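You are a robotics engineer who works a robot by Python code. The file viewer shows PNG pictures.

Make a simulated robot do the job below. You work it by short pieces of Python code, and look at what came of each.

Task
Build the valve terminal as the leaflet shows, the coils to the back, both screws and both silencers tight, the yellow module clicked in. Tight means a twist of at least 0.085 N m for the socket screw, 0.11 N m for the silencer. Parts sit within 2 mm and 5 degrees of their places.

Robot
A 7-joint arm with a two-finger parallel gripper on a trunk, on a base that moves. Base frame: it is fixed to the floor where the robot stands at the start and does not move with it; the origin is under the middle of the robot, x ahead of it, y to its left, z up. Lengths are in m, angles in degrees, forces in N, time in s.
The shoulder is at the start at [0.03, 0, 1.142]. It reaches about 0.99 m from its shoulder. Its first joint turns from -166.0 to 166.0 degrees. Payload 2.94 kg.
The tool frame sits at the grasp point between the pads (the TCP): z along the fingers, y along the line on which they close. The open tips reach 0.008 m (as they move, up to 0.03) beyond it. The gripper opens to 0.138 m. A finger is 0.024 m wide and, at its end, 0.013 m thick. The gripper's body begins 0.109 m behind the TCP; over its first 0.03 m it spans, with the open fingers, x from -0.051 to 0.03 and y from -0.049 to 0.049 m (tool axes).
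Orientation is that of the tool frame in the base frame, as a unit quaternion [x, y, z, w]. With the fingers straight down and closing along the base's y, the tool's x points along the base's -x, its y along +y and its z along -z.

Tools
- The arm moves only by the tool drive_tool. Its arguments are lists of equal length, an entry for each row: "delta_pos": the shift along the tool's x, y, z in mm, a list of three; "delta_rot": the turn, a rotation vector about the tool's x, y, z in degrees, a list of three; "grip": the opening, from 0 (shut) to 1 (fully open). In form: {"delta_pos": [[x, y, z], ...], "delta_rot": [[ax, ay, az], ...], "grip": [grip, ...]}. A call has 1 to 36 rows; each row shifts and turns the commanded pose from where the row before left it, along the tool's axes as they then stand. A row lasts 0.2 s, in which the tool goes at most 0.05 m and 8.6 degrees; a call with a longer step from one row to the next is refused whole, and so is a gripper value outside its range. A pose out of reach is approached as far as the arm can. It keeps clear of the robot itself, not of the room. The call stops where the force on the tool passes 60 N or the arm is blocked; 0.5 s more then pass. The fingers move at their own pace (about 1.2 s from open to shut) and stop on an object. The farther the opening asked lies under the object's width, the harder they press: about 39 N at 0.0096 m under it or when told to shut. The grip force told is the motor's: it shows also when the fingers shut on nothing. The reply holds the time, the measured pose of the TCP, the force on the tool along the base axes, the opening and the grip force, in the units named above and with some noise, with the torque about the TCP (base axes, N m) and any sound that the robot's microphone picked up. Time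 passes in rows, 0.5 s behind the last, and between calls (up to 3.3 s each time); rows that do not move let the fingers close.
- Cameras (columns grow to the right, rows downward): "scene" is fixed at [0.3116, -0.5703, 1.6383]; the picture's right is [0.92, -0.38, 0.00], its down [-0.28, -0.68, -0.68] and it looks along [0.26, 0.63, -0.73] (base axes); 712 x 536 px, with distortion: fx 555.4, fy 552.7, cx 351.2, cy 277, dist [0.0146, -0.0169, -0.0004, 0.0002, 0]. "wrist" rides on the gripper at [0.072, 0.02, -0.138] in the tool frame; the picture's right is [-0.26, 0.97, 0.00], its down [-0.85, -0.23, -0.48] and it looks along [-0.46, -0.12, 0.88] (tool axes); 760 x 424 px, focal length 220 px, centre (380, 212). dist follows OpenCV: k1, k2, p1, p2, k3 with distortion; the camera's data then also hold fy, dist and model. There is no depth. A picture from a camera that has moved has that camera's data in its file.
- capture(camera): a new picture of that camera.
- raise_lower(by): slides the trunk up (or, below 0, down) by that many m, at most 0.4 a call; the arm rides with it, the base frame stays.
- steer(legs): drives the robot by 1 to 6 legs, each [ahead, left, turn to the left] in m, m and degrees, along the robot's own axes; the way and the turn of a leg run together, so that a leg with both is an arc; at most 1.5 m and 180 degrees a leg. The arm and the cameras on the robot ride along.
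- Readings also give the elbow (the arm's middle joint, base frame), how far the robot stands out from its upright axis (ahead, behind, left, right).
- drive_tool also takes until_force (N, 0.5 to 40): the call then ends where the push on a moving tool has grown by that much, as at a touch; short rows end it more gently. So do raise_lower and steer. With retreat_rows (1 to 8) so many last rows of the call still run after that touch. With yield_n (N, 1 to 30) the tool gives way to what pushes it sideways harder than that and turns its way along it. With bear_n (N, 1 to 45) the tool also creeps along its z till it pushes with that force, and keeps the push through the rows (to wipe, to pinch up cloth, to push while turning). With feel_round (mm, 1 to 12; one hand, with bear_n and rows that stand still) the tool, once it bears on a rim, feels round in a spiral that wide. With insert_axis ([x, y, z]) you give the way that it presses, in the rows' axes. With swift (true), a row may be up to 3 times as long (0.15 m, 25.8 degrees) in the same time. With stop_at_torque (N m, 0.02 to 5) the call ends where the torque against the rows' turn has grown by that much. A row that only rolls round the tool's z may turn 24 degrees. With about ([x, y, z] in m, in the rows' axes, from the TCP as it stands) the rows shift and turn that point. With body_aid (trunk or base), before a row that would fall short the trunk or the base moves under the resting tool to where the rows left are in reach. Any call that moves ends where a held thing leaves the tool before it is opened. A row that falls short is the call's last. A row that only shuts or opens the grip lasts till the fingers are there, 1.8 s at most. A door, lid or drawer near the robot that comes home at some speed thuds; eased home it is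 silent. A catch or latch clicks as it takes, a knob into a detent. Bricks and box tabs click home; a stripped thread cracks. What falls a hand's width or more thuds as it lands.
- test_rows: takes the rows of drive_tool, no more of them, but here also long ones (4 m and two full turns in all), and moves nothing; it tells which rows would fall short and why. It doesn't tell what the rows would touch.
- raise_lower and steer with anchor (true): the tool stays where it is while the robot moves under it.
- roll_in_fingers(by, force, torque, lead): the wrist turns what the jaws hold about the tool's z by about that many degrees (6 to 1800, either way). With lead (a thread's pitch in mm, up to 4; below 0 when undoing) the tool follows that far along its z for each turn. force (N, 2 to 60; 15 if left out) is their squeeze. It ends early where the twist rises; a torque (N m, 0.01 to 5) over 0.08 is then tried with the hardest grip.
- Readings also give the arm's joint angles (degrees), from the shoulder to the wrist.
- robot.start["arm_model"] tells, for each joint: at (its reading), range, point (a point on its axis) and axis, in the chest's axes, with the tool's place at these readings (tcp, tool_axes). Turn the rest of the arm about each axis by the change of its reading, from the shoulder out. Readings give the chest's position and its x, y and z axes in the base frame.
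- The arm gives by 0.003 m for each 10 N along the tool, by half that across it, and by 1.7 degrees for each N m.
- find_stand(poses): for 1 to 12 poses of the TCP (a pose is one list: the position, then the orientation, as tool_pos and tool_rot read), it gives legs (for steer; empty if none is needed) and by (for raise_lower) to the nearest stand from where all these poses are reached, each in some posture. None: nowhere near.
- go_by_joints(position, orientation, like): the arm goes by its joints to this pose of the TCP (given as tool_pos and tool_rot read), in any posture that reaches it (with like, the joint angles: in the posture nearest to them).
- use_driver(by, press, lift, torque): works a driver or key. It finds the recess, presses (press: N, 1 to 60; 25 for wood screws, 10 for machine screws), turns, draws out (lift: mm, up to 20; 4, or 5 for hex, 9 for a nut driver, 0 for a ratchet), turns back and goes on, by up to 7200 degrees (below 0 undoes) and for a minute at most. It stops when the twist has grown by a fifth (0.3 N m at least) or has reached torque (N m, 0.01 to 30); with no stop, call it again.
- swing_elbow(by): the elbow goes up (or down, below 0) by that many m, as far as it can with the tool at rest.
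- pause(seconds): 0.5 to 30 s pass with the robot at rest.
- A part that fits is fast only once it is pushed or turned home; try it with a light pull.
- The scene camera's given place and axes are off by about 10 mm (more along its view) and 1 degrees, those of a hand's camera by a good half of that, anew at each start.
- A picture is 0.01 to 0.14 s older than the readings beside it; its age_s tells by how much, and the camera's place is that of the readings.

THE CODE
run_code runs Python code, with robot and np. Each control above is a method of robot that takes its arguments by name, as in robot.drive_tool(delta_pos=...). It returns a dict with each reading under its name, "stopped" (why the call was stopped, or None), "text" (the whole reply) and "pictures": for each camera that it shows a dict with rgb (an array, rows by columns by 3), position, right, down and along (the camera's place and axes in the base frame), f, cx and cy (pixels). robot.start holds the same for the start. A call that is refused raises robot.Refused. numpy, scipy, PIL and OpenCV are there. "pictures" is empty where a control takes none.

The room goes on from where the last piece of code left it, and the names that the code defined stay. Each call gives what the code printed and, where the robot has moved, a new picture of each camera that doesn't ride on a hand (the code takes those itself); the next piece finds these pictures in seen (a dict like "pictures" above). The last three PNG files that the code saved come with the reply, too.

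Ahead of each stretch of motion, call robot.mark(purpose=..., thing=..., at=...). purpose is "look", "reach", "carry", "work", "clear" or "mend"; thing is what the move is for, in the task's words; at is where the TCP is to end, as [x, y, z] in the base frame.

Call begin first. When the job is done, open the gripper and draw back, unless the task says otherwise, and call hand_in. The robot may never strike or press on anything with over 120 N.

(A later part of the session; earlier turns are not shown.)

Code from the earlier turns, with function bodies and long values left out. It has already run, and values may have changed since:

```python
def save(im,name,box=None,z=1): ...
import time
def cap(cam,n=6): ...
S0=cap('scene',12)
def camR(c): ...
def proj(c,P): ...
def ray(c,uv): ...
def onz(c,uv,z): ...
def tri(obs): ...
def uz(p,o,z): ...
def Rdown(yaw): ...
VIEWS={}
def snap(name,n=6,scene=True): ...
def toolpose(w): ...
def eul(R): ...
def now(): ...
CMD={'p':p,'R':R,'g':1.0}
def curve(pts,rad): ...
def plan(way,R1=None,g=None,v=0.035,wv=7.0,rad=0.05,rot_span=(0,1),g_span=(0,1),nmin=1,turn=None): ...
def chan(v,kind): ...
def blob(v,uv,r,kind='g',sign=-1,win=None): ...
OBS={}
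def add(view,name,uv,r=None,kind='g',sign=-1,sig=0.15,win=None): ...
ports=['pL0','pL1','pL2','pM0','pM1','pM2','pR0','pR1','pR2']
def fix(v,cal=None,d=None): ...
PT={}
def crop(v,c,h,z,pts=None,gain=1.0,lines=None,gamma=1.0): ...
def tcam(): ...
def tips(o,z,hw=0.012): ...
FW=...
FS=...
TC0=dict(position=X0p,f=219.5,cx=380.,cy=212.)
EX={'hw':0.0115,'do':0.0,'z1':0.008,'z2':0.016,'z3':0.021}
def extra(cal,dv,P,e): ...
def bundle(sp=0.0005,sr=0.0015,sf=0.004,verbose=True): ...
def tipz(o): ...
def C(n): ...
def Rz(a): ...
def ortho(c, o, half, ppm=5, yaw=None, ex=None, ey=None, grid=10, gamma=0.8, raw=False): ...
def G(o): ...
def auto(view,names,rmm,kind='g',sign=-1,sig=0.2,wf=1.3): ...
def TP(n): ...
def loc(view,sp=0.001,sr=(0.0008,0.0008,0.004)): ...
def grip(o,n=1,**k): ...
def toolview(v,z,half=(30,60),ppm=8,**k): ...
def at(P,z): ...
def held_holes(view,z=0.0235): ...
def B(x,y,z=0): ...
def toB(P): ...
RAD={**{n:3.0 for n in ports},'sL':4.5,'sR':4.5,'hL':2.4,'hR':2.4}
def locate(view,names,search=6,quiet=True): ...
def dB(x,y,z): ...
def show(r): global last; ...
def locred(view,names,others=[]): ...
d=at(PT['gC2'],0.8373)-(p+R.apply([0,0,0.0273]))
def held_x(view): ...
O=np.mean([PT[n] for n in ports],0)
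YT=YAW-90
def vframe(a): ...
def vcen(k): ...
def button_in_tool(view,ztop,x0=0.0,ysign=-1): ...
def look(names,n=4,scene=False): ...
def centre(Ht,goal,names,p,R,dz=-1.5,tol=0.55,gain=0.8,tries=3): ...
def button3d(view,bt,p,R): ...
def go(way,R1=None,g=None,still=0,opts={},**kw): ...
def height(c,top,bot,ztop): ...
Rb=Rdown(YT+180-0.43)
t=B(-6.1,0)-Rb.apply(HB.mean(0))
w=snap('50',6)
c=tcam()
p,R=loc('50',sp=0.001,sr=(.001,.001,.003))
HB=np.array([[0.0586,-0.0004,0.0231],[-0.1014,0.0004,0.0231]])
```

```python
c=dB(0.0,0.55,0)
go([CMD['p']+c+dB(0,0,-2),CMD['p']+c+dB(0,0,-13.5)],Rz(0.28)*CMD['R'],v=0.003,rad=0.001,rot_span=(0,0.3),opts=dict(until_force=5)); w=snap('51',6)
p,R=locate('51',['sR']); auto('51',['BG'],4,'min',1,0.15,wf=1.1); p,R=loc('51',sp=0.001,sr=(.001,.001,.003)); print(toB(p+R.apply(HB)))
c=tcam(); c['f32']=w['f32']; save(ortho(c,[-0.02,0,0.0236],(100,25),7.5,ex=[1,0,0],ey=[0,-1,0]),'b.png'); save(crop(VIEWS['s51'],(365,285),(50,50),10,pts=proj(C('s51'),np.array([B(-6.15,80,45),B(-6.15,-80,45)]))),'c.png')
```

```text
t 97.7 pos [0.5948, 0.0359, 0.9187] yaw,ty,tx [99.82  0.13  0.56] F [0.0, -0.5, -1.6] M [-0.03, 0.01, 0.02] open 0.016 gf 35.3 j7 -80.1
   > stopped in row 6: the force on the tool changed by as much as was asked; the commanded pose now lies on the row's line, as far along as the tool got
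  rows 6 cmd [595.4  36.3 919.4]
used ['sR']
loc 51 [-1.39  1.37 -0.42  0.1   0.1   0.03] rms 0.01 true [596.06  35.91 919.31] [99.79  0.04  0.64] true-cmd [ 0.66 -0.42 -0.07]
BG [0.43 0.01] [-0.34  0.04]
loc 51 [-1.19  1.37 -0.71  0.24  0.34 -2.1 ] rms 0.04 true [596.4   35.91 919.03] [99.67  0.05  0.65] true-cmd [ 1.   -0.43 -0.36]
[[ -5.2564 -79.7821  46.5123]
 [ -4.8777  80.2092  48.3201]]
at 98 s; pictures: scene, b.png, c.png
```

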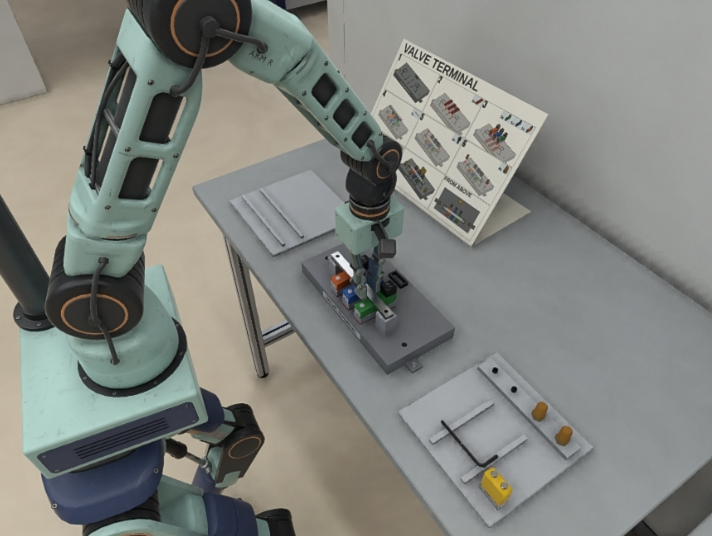

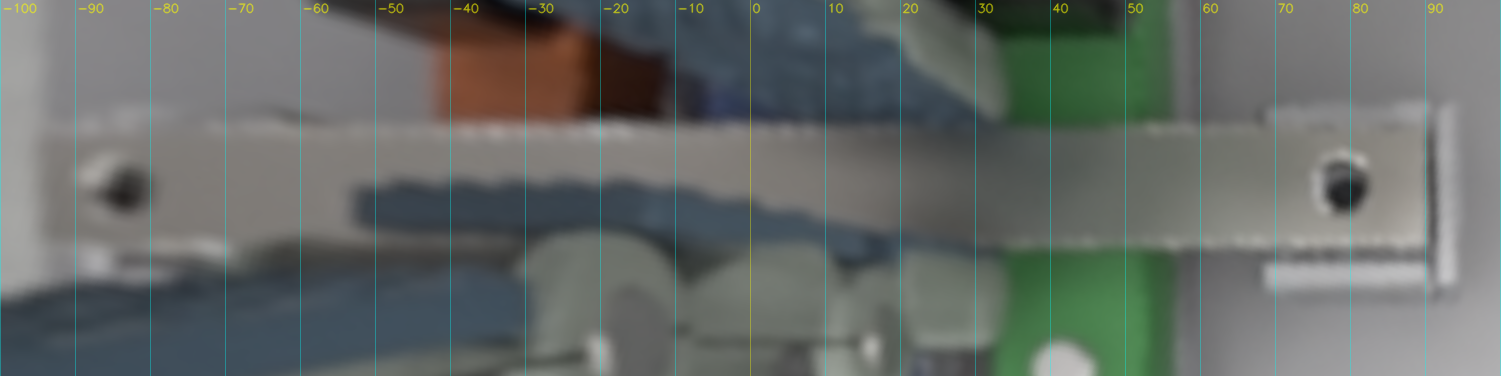

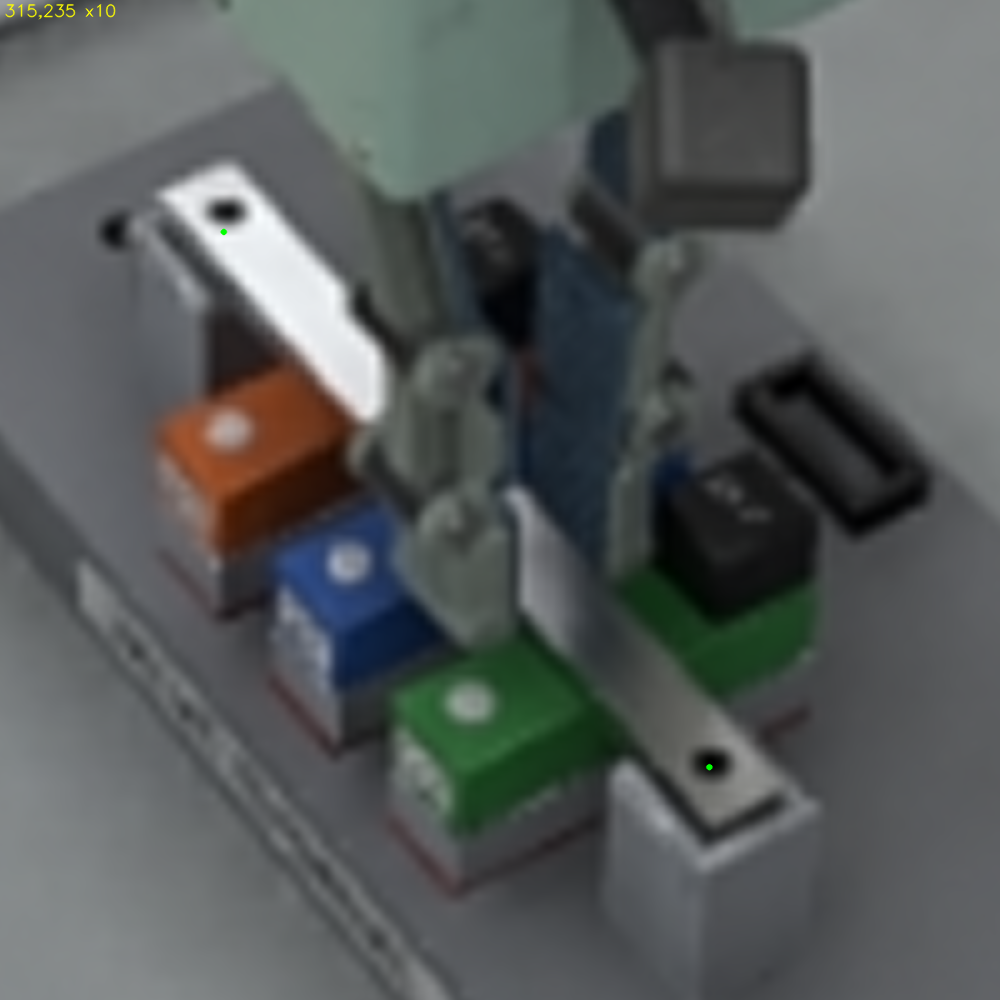

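```python
for q,hh,z in zip([(711,764),(226,210)],HB,(45.7,50.3)):
    us=blob(VIEWS['s51'],uz(q,(315,235),10),1.7,'g',-1,3); print(toB(onz(C('s51'),us,O[2]+z/1000)))
c=dB(-1.0,-0.1,0)
go([CMD['p']+c+dB(0,0,0.3),CMD['p']+c+dB(0,0,-5)],Rz(0.15)*CMD['R'],v=0.0012,rad=0.0003,rot_span=(0,0.25),opts=dict(until_force=5)); w=snap('52',6)
p,R=locate('52',['sR']); auto('52',['BG'],4,'min',1,0.15,wf=1.1); p,R=loc('52',sp=0.001,sr=(.001,.001,.003)); print(toB(p+R.apply(HB)))
c=tcam(); c['f32']=w['f32']; save(ortho(c,[-0.02,0,0.0236],(100,25),7.5,ex=[1,0,0],ey=[0,-1,0]),'b.png'); save(crop(VIEWS['s52'],(365,285),(50,50),10,pts=proj(C('s52'),np.array([B(-6.15,80,45),B(-6.15,-80,45)]))),'c.png')
```

```text
[ -5.6143 -79.9534  45.7   ]
[-5.4738 79.7285 50.3   ]
t 99.6 pos [0.5946, 0.0346, 0.9162] yaw,ty,tx [99.98  0.05 -0.41] F [-0.9, -0.8, -1.2] M [-0.03, -0.04, -0.02] open 0.016 gf 35.6 j7 -78.6
   > stopped in row 7: the force on the tool changed by as much as was asked; the commanded pose now lies on the row's line, as far along as the tool got
  rows 7 cmd [594.4  36.1 916.9]
used ['sR']
loc 52 [-0.58 -0.   -0.1   0.    0.04 -0.07] rms 0.0 true [595.34  35.68 915.78] [99.95  0.05 -0.56] true-cmd [ 0.9  -0.38 -1.12]
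BG [-0.42 -0.77] [ 0.31 -0.63]
loc 52 [-0.79  0.22  1.15 -0.01  0.11 -0.25] rms 0.02 true [595.13  35.9  917.03] [99.94  0.06 -0.56] true-cmd [ 0.7  -0.17  0.14]
[[ -6.3239 -80.0532  45.731 ]
 [ -6.6984  79.9413  44.222 ]]
at 100 s; pictures: scene, b.png, c.png
```

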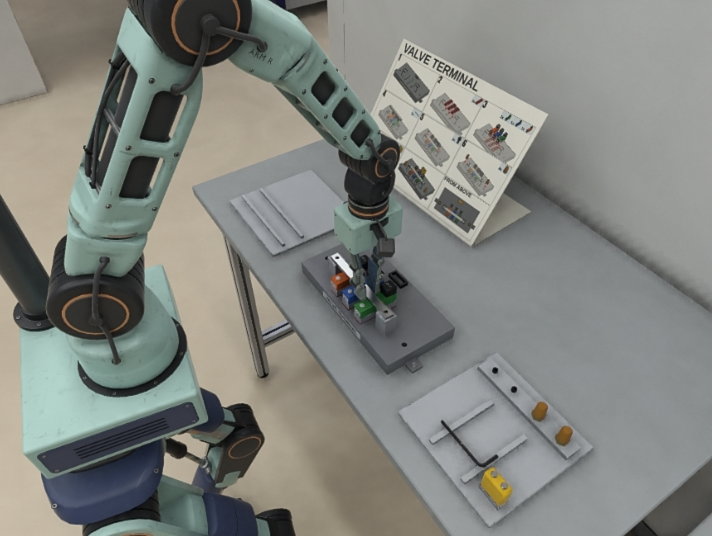

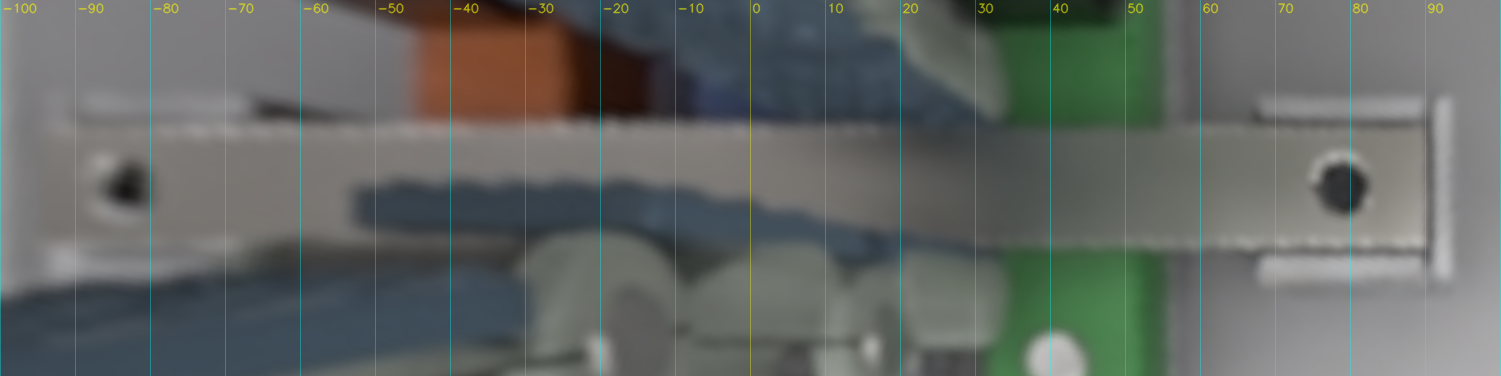

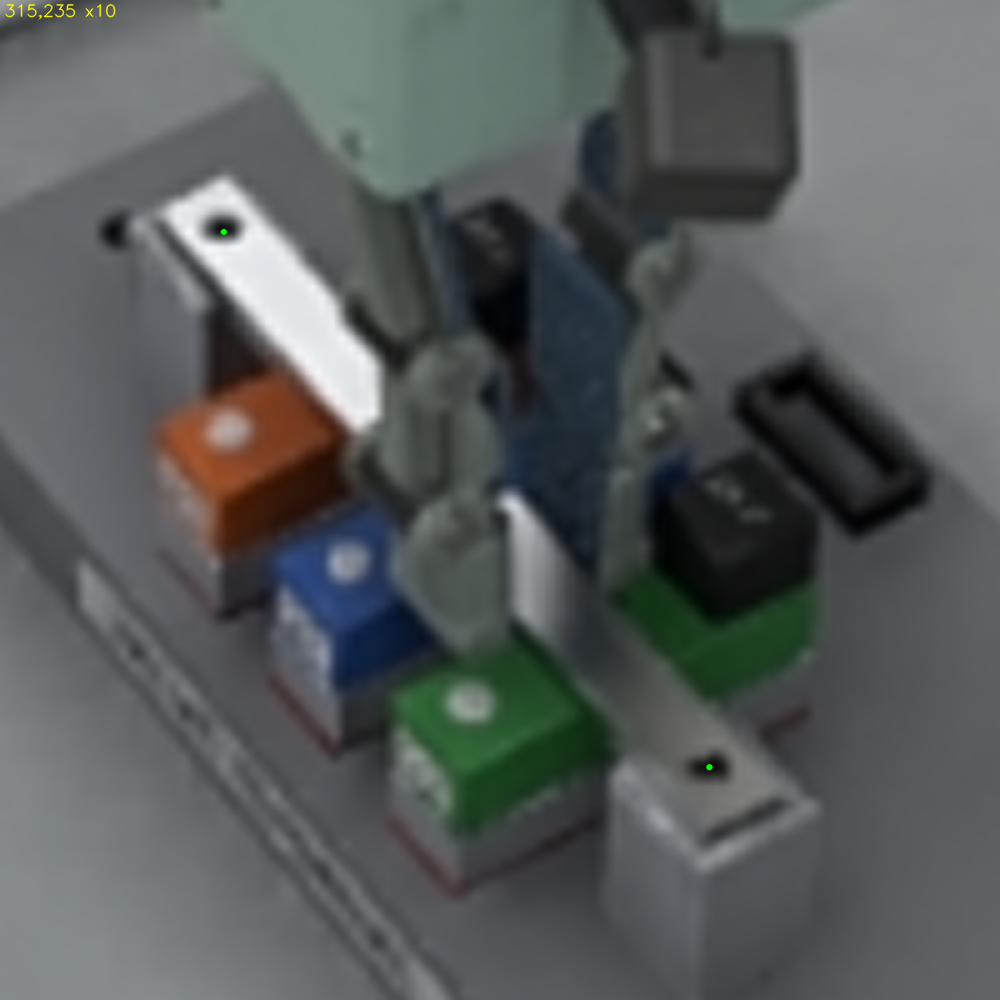

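```python
robot.mark(purpose='clear',thing='clamp bar',at=list(at(CMD['p'],0.96)))
grip(0.021)
t=B(100.0,-255.1)
robot.mark(purpose='reach',thing='first socket screw',at=list(at(t,0.869)))
t=t+np.array([-0.0004,0.0008,0])
go([at(CMD['p'],0.962),at(t,0.945),at(t,0.882)],Rdown(YT+180),rad=0.02,still=1); w=snap('53',8)
save(w,'a.png',None,2); save(crop(w,(370,175),(50,60),10),'b.png'); save(crop(VIEWS['s53'],(365,285),(50,50),10,pts=proj(C('s52'),np.array([B(-6.15,80,45),B(-6.15,-80,45)]))),'c.png')
```

```text
t 100.2 pos [0.5941, 0.0343, 0.9161] yaw,ty,tx [99.98 -0.09 -0.07] F [-0.1, -0.6, -0.6] M [0.01, -0.01, 0.01] open 0.0213 gf 0.0 j7 -79.1
   > mean force: [-0.72, 0.13, -0.28]
t 103.3 pos [0.741, -0.176, 0.8813] yaw,ty,tx [99.98  0.   -0.  ] F [0.4, -1.1, 0.7] M [0.02, -0.02, -0.01] open 0.0213 gf 0.0 j7 -105.4
  rows 14 cmd [ 740.6 -174.9  882. ]
at 103 s; pictures: scene, a.png, b.png, c.png
```

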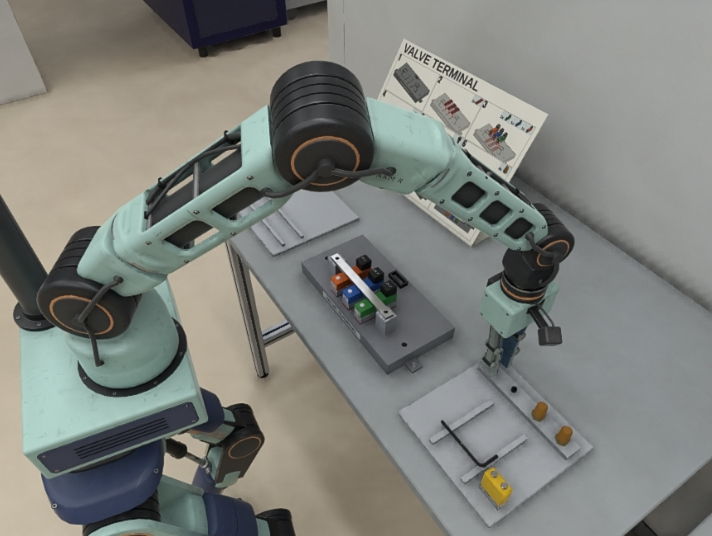

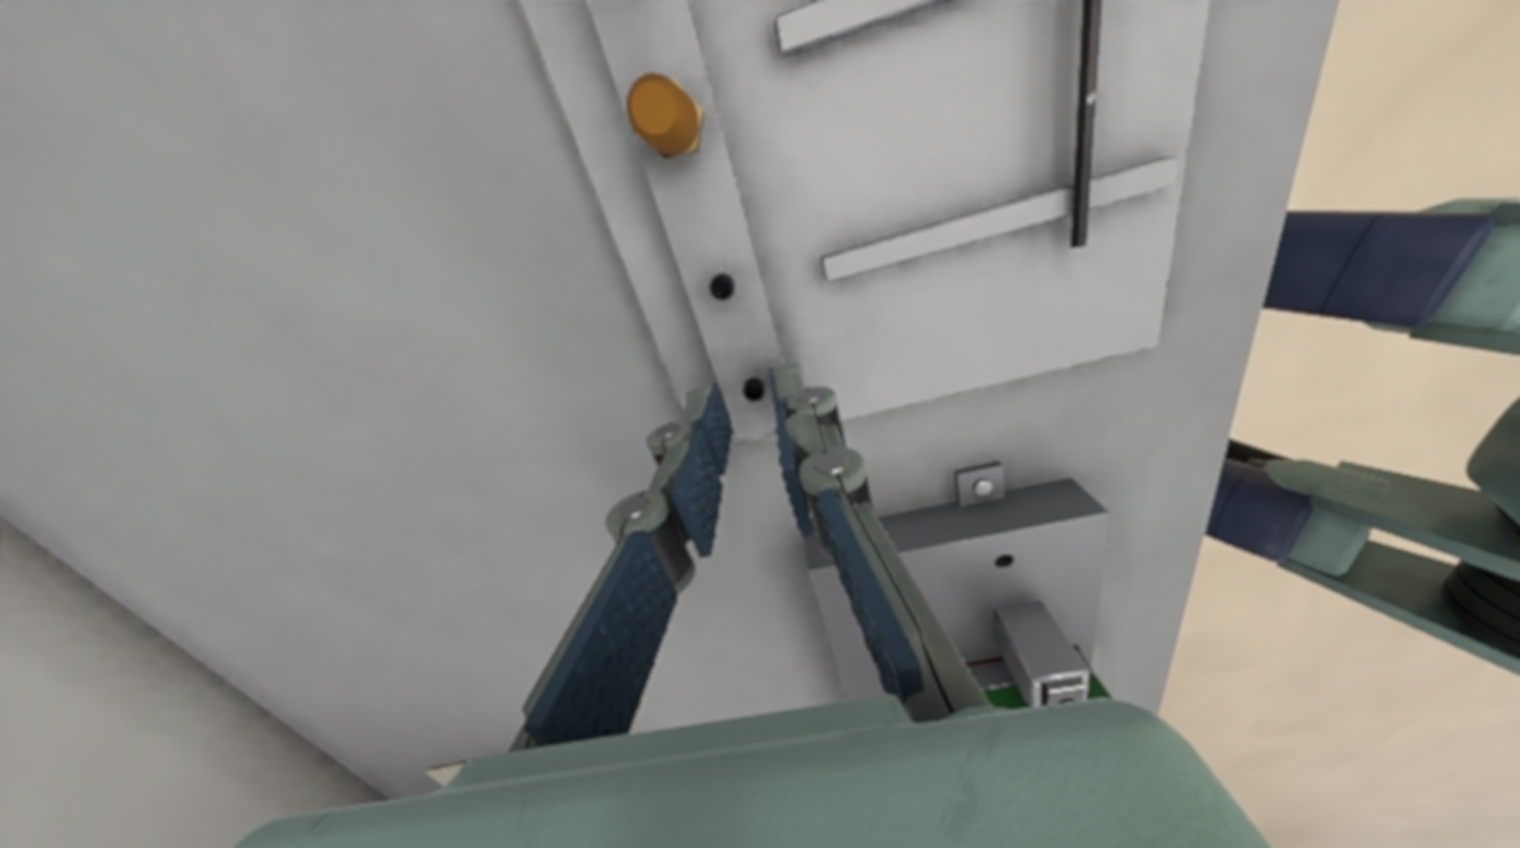

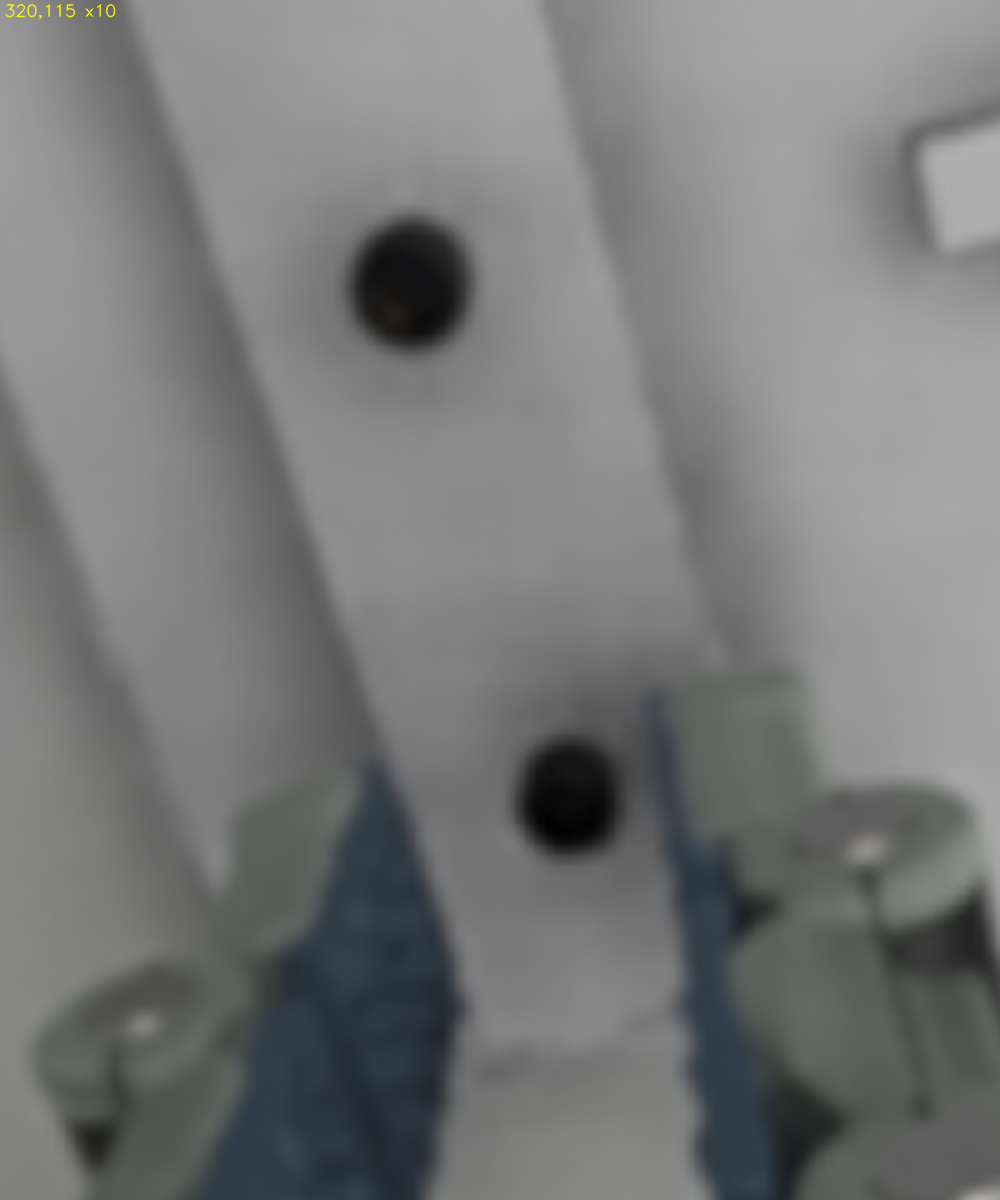

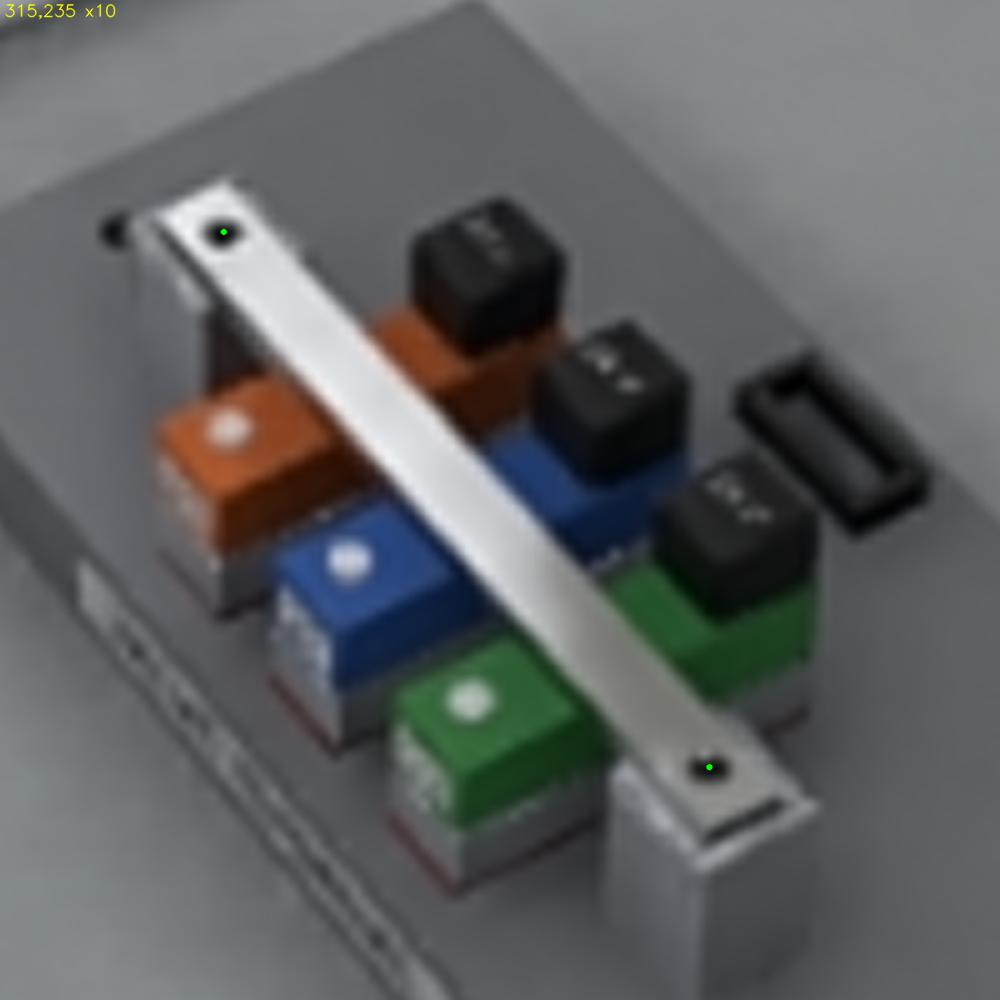

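```python
add('53','sc1',uz((754,389),(0,0),2),5.3,win=8); add('53','sc2',uz((722,286),(0,0),2),6); add('53','sR',uz((1004,561),(0,0),2),3.5)
add('14','sc1',uz((410,616),(0,0),2),4,sig=0.25); add('14','sc2',uz((350,628),(0,0),2),4,sig=0.25)
add('48','sc1',uz((707,565),(0,0),2),4,win=6,sig=0.25)
for v,n,q,r in [('48','m1',(1005,225),8),('48','m2',(1005,146),9),('49','m1',(1048,224),9),('49','m2',(1050,131),10)]: add(v,n,uz(q,(0,0),2),r,'b',1,sig=0.4,win=r*1.35)
for n,q in [('m1',(730,904)),('m2',(800,986))]: add('s44',n,uz(q,(390,345),7),3,'b',1,sig=0.4,win=5)
for v in {k[0] for k in OBS}:
    ks=[k for k in OBS if k[0]==v]
    if not v.startswith('s') and (len(ks)<3 or v in ('31','32','33')):
        for k in ks: del OBS[k]
OBS.pop(('19','sL'),None)
FW['53']=[uz((655,690),(320,115),10),None,uz((382,762),(320,115),10),uz((467,1003),(320,115),10)]; EX['z53']=0.0295
def extra(cal,dv,P,e):
    r=[[(e['z1']-0.008)/0.0005,e['do']/0.0007]]; tc=fix(TC0,cal); sc=fix(S0,cal)
    for n,u in FW.items():
        q=proj(tc,tips(VIEWS[n]['open']+e['do'],e['z'+n],e['hw']))
        for a,b in zip(q,u):
            if b is not None: r.append((a-b)/0.35)
    for n,d in FS.items():
        p,R=toolpose(VIEWS[n]); T=p+dv[n][:3]+R.apply(tips(VIEWS[n]['open']+e['do'],e['z'+('1' if n=='0' else n)],e['hw'])); u=proj(sc,T)
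        for i,x in d.items(): r.append((u[i]-x)/0.5)
    return np.concatenate(r)
t0=time.time(); bundle(sp=0.0007,verbose=False); print(time.time()-t0)
YAW=np.degrees(np.arctan2(*(PT['sR']-PT['sL'])[[0,1]]*[1,-1])); O=np.mean([PT[n] for n in ports],0); YT=YAW-90; print(YAW,O)
for n in ['sL','sR','hL','hR','BO','BG','sc1','sc2','m1','m2']: print(n,toB(PT[n]).round(2))
p,R=TP('53'); print(p-CMD['p'],R.inv().apply(PT['sc1']-p)*1000)
save(np.hstack([ortho(C('53'),PT[n],(12,12),25,grid=2) for n in ('sc1','sc2')]),'a.png')
def side(n,P,half,ppm,grid=2):
    c=C(n); d=np.array(P)-c['position']; ex=np.cross(d,[0,0,1]); ex/=np.linalg.norm(ex); return ortho(c,P,half,ppm,ex=ex,ey=[0,0,1],grid=grid)
save(np.hstack([side('14',PT[n],(12,14),25) for n in ('sc1','sc2')]),'b.png'); d=PT['sc2']-C('14')['position']; print(np.degrees(np.arctan2(-d[2],np.hypot(*d[:2]))))
```

```text
far 48 m1 [502.25 112.25] [514.0548 227.4214]
far s44 m2 [503.8571 485.4286] [584.0022 419.2481]
cost 53.14748397022774 378
wp [0.87 4.8  1.78] +- [0.29 0.21 0.67]
wr [0.11 9.58 1.67] +- [0.98 1.01 0.95]
wf -1.89 +- 1.74
sp [ 0.42 -1.36  7.75] +- [1.97 3.18 2.78]
sr [  2.09   5.52 -10.63] +- [1.66 1.7  1.35]
sf -1.97 +- 3.82
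hw 11.78 +- 0.08
do 1.05 +- 0.28
z1 8.0 +- 0.5
z2 18.58 +- 0.6
z3 24.04 +- 0.63
z53 29.66 +- 0.71
0 rms 0.08 [-0.14  0.5  -0.23 -0.07 -0.48 -0.23] []
1 rms 0.052 [ 0.07 -0.47  0.74 -0.11 -0.52 -1.79] []
10 rms 0.07 [-0.23 -0.46  0.24  0.27  0.17 -1.  ] []
11 rms 0.035 [ 0.44 -0.47 -0.79 -0.09 -0.21  0.56] []
13 rms 0.091 [-0.15  0.67  0.06  0.69  0.18 -0.19] []
14 rms 0.071 [-0.35 -0.22  1.15 -0.81  0.17  0.11] []
18 rms 0.016 [ 1.19 -0.9  -0.08 -0.85 -0.54  0.19] []
19 rms 0.035 [-0.37 -0.03 -0.37 -0.07  0.29 -0.15] []
2 rms 0.062 [-0.16 -0.52  0.3  -0.2   0.27  6.44] []
21 rms 0.03 [ 0.78  0.61 -0.12  0.5  -0.59  0.14] []
23 rms 0.029 [ 0.95 -0.17 -0.42  0.02 -0.94 -0.44] []
3 rms 0.071 [ 0.43  0.05 -0.47 -1.72  0.25  2.45] []
34 rms 0.032 [-0.14  0.2   0.3   0.59  0.07 -0.01] []
4 rms 0.032 [ 0.05 -1.34  0.53 -0.29  0.13  0.28] []
42 rms 0.017 [-0.4   0.26  0.22  0.19  0.31 -0.42] []
46 rms 0.039 [ 0.44  0.4   0.32  0.15 -0.32  0.13] []
47 rms 0.035 [-1.13 -0.07  0.21  0.33  0.64  0.35] []
5 rms 0.059 [-0.71 -0.22 -0.17  0.24  0.2  -1.58] []
53 rms 0.037 [-0.39  0.43  0.02  0.5   0.56 -0.99] []
6 rms 0.029 [-0.57  1.24 -0.88  1.02  0.3   0.23] []
9 rms 0.03 [ 0.6   0.42 -0.5   0.25 -0.78 -0.13] []
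s0 rms 0.049 [0.] []
s1 rms 0.081 [0.] []
s48 rms 0.064 [0.] []
3.40175724029541
10.100676696836688 [0.598  0.0576 0.8487]
sL [ -0.2  130.17  -0.01]
sR [  -0.2  -130.16   -0.03]
hL [-6.14 80.11 36.7 ]
hR [ -6.15 -80.13  36.75]
BO [-30.55  39.59  39.84]
BG [-30.04 -40.54  39.46]
sc1 [ 100.39 -255.5    -6.85]
sc2 [ 100.33 -300.64   -7.03]
Traceback (most recent call last):
  File "code51", line 25, in <module>
    for n in ['sL','sR','hL','hR','BO','BG','sc1','sc2','m1','m2']: print(n,toB(PT[n]).round(2))
                                                                                ~~^^^
KeyError: 'm1'
at 103 s; pictures: none, as the robot has not moved
```

```python
p,R=TP('53'); print(p-CMD['p'],eul(R),R.inv().apply(PT['sc1']-p)*1000)
save(np.hstack([ortho(C('53'),PT[n],(12,12),25,grid=2) for n in ('sc1','sc2')]),'a.png')
def side(n,P,half,ppm,grid=2):
    c=C(n); d=np.array(P)-c['position']; ex=np.cross(d,[0,0,1]); ex/=np.linalg.norm(ex); return ortho(c,P,half,ppm,ex=ex,ey=[0,0,1],grid=grid)
save(np.hstack([side('14',PT[n],(12,14),25) for n in ('sc1','sc2')]),'b.png'); d=PT['sc2']-C('14')['position']; print(np.degrees(np.arctan2(-d[2],np.hypot(*d[:2]))))
for nm,a,b in [('rackFL',(614,153),(1310,802)),('rackFR',(1240,790),(553,950))]:
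    P,e=tri([(C('s44'),uz(a,(390,345),7)),(C('14'),uz(b,(0,160),6))]); print(nm,toB(P),e)
```

```text
[ 0.002  -0.0012  0.0003] [99.8991 -0.0247 -0.0486] [ 0.0184  0.9978 40.4457]
27.247596559362158
rackFL [  85.08   -230.9391  -12.8898] [array([ 0.32, -0.44]), array([-0.19, -0.71])]
rackFR [  85.9385 -430.5011  -14.0903] [array([-0.13,  0.1 ]), array([-0.01,  0.2 ])]
at 103 s; pictures: a.png, b.png
```

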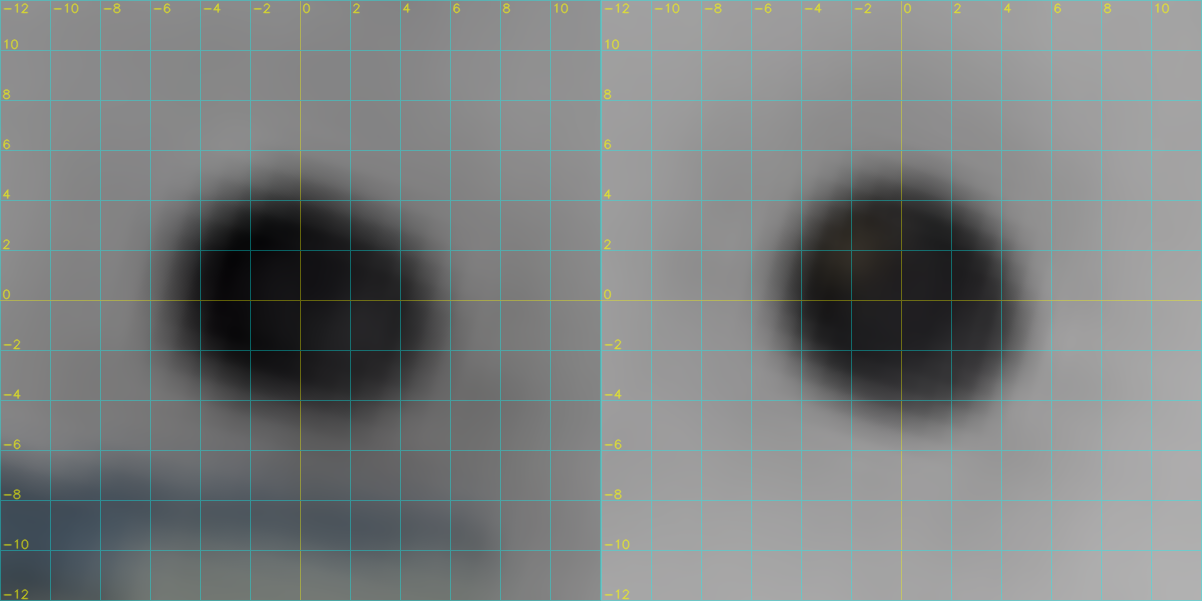

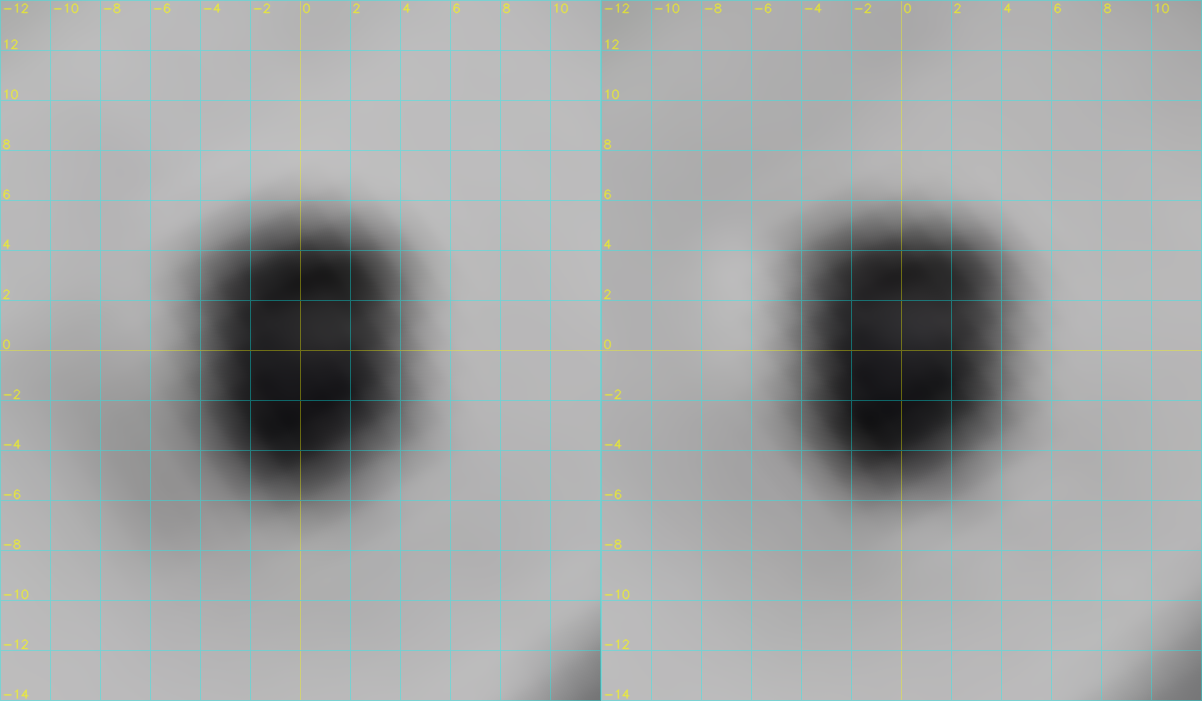

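```python
go(CMD['p']+dB(-0.6,-0.6,-12.9),g=G(0.016),v=0.006,still=1); w=snap('54',8)
SC={n:onz(C('53'),OBS['53',n][0],O[2]-0.0059) for n in ('sc1','sc2')}
PT['h1'],PT['h2']=SC['sc1'],SC['sc2']; RAD['h1']=RAD['h2']=4.5
p,R=locate('54',['h1','h2','sR']); print(R.inv().apply(PT['h1']-p)*1000)
save(toolview(w,0.0266,(25,25),16,grid=5),'a.png'); save(crop(VIEWS['s54'],(495,365),(30,30),14),'c.png')
```

```text
t 104.6 pos [0.7407, -0.1756, 0.8688] yaw,ty,tx [99.98 -0.09 -0.07] F [0.9, -0.7, 0.2] M [-0.02, -0.05, 0.0] open 0.0171 gf 0.1 j7 -105.2
  rows 4 cmd [ 740.1 -175.6  869.1]
used ['h1', 'h2', 'sR']
loc 54 [ 0.52  0.13  0.53  0.23  0.21 -1.6 ] rms 0.07 true [ 741.27 -177.19  869.03] [99.91 -0.14 -0.01] true-cmd [ 1.17 -1.61 -0.07]
[-0.4576 -0.3506 26.2622]
at 105 s; pictures: scene, a.png, c.png
```

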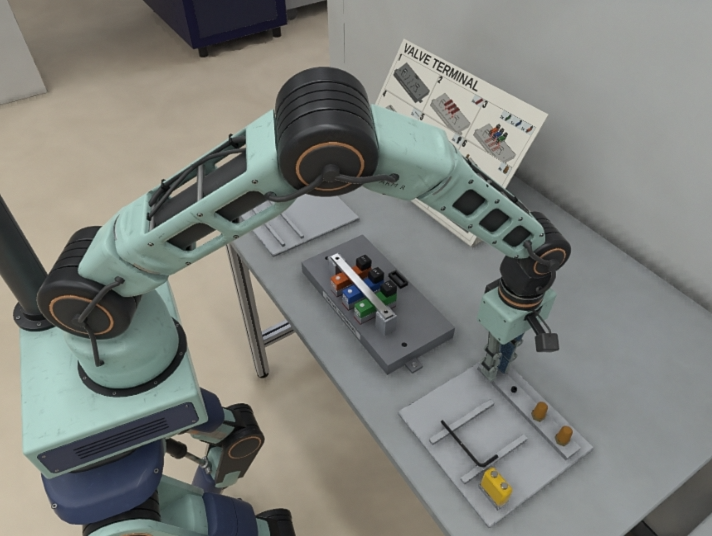

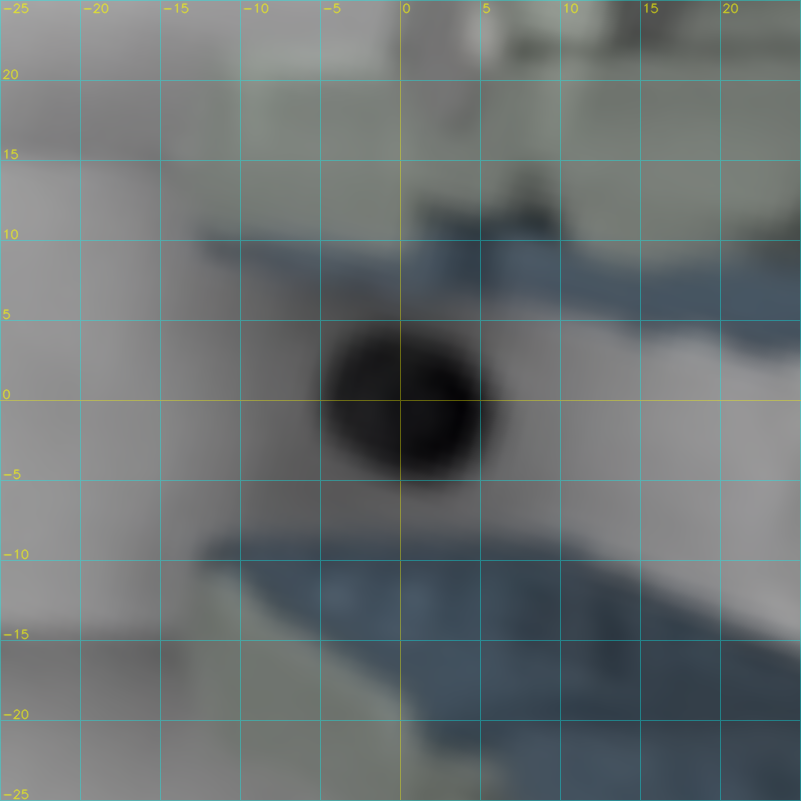

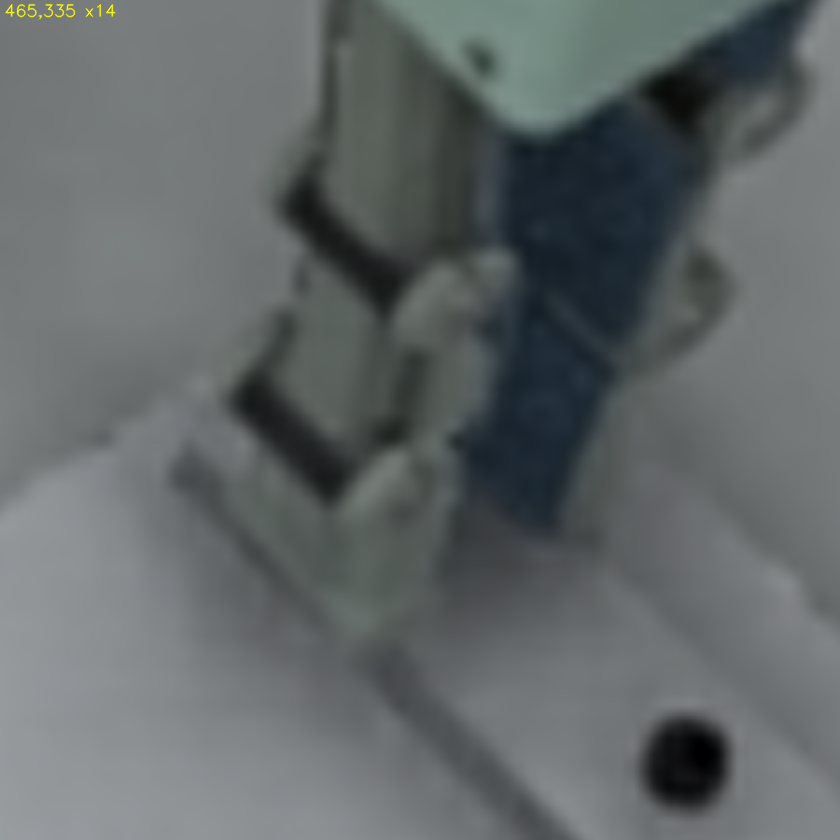

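```python
grip(0.003); w=snap('55',5,False)
t=B(-6.15,-80.1)
robot.mark(purpose='carry',thing='first socket screw',at=list(at(t,0.929)))
go(CMD['p']+dB(0,0,22),v=0.005,opts=dict(until_force=6)); w2=snap('56',8)
save(np.hstack([toolview(v,0.0266,(22,20),16,grid=5) for v in (w,w2)]),'a.png'); save(crop(VIEWS['s56'],(495,360),(30,30),14),'c.png')
```

```text
t 105.1 pos [0.7409, -0.1758, 0.8689] yaw,ty,tx [99.98 -0.09 -0.07] F [-0.6, 0.4, 0.8] M [-0.01, -0.01, -0.04] open 0.0101 gf 24.2 j7 -105.2
   > mean force: [-0.01, 0.11, -0.02]
t 106.7 pos [0.7406, -0.1755, 0.8913] yaw,ty,tx [99.98 -0.09 -0.07] F [-0.2, -0.2, -0.2] M [0.02, -0.01, 0.04] open 0.0101 gf 23.8 j7 -105.5
  rows 6 cmd [ 740.1 -175.6  891.1]
at 107 s; pictures: scene, a.png, c.png
```

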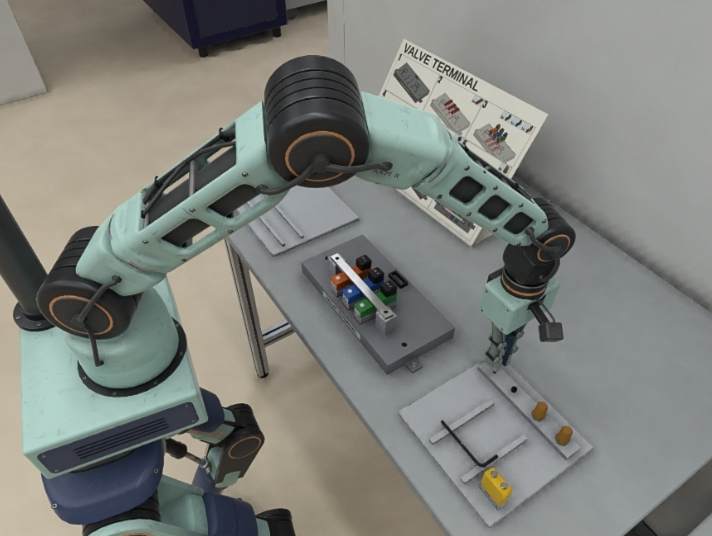

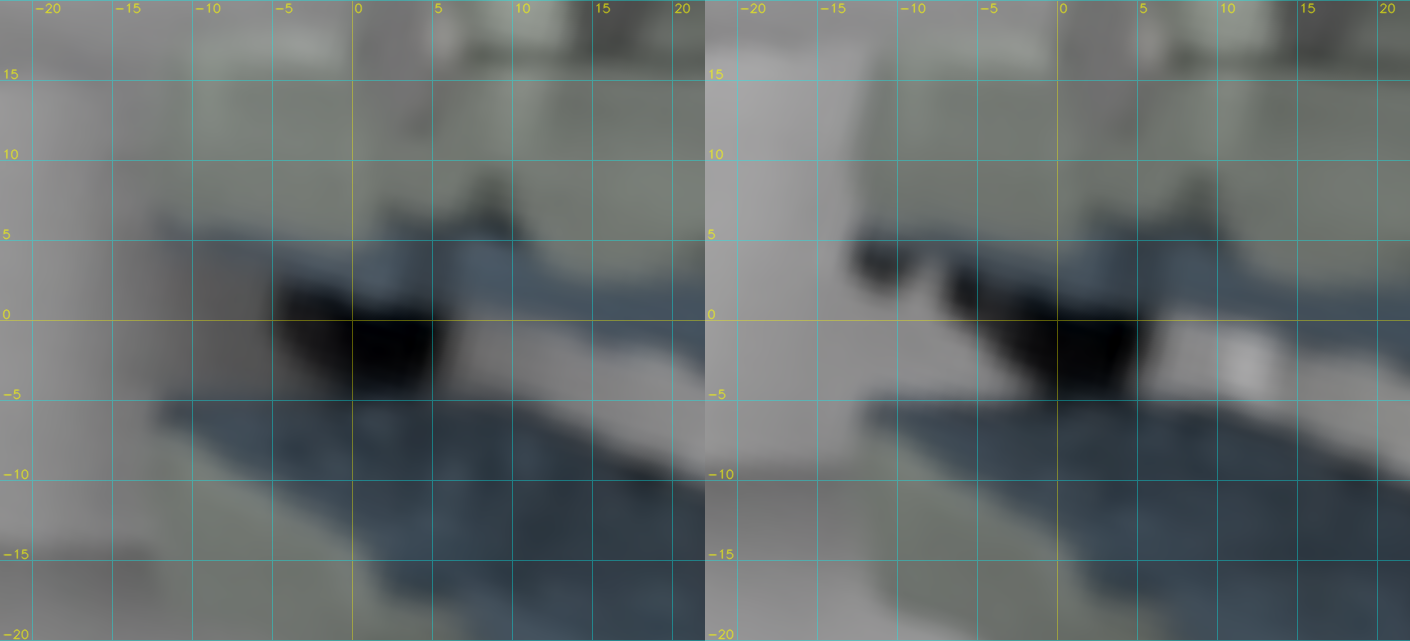

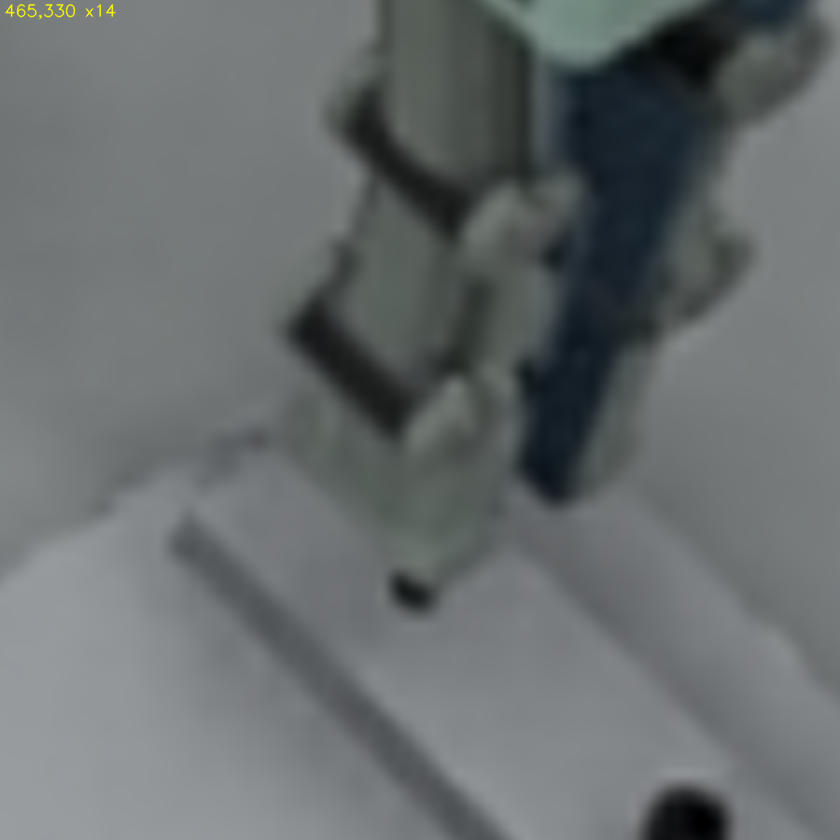

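```python
HS=np.array([-0.0005,-0.0001,0.0416])
t=B(-6.15,-80.1)-CMD['R'].apply(HS)+np.array([-0.0006,0.0007,0])
go([at(CMD['p'],0.96),at(t,0.96),at(t,0.9395)],rad=0.035,v=0.03,still=1); w=snap('57',8)
p,R=locate('57',['sR']); print(toB(p+R.apply(HS)))
save(w,'b.png',None,2)
save(toolview(w,0.0416,(30,25),16,grid=5),'a.png'); save(crop(VIEWS['s57'],(386,300),(30,30),14),'c.png')
```

```text
t 109.4 pos [0.6037, -0.0234, 0.9388] yaw,ty,tx [99.98  0.15 -0.18] F [-0.2, 0.0, -0.1] M [-0.05, -0.04, -0.05] open 0.0101 gf 23.8 j7 -89.1
  rows 13 cmd [605.4 -22.1 939.5]
used ['sR']
loc 57 [ 0.11  0.98  0.13  0.08 -0.01  0.09] rms 0.0 true [606.19 -22.67 938.11] [100.11   0.15  -0.08] true-cmd [ 0.83 -0.56 -1.39]
[ -6.0212 -80.0443  47.8377]
at 109 s; pictures: scene, b.png, a.png, c.png
```

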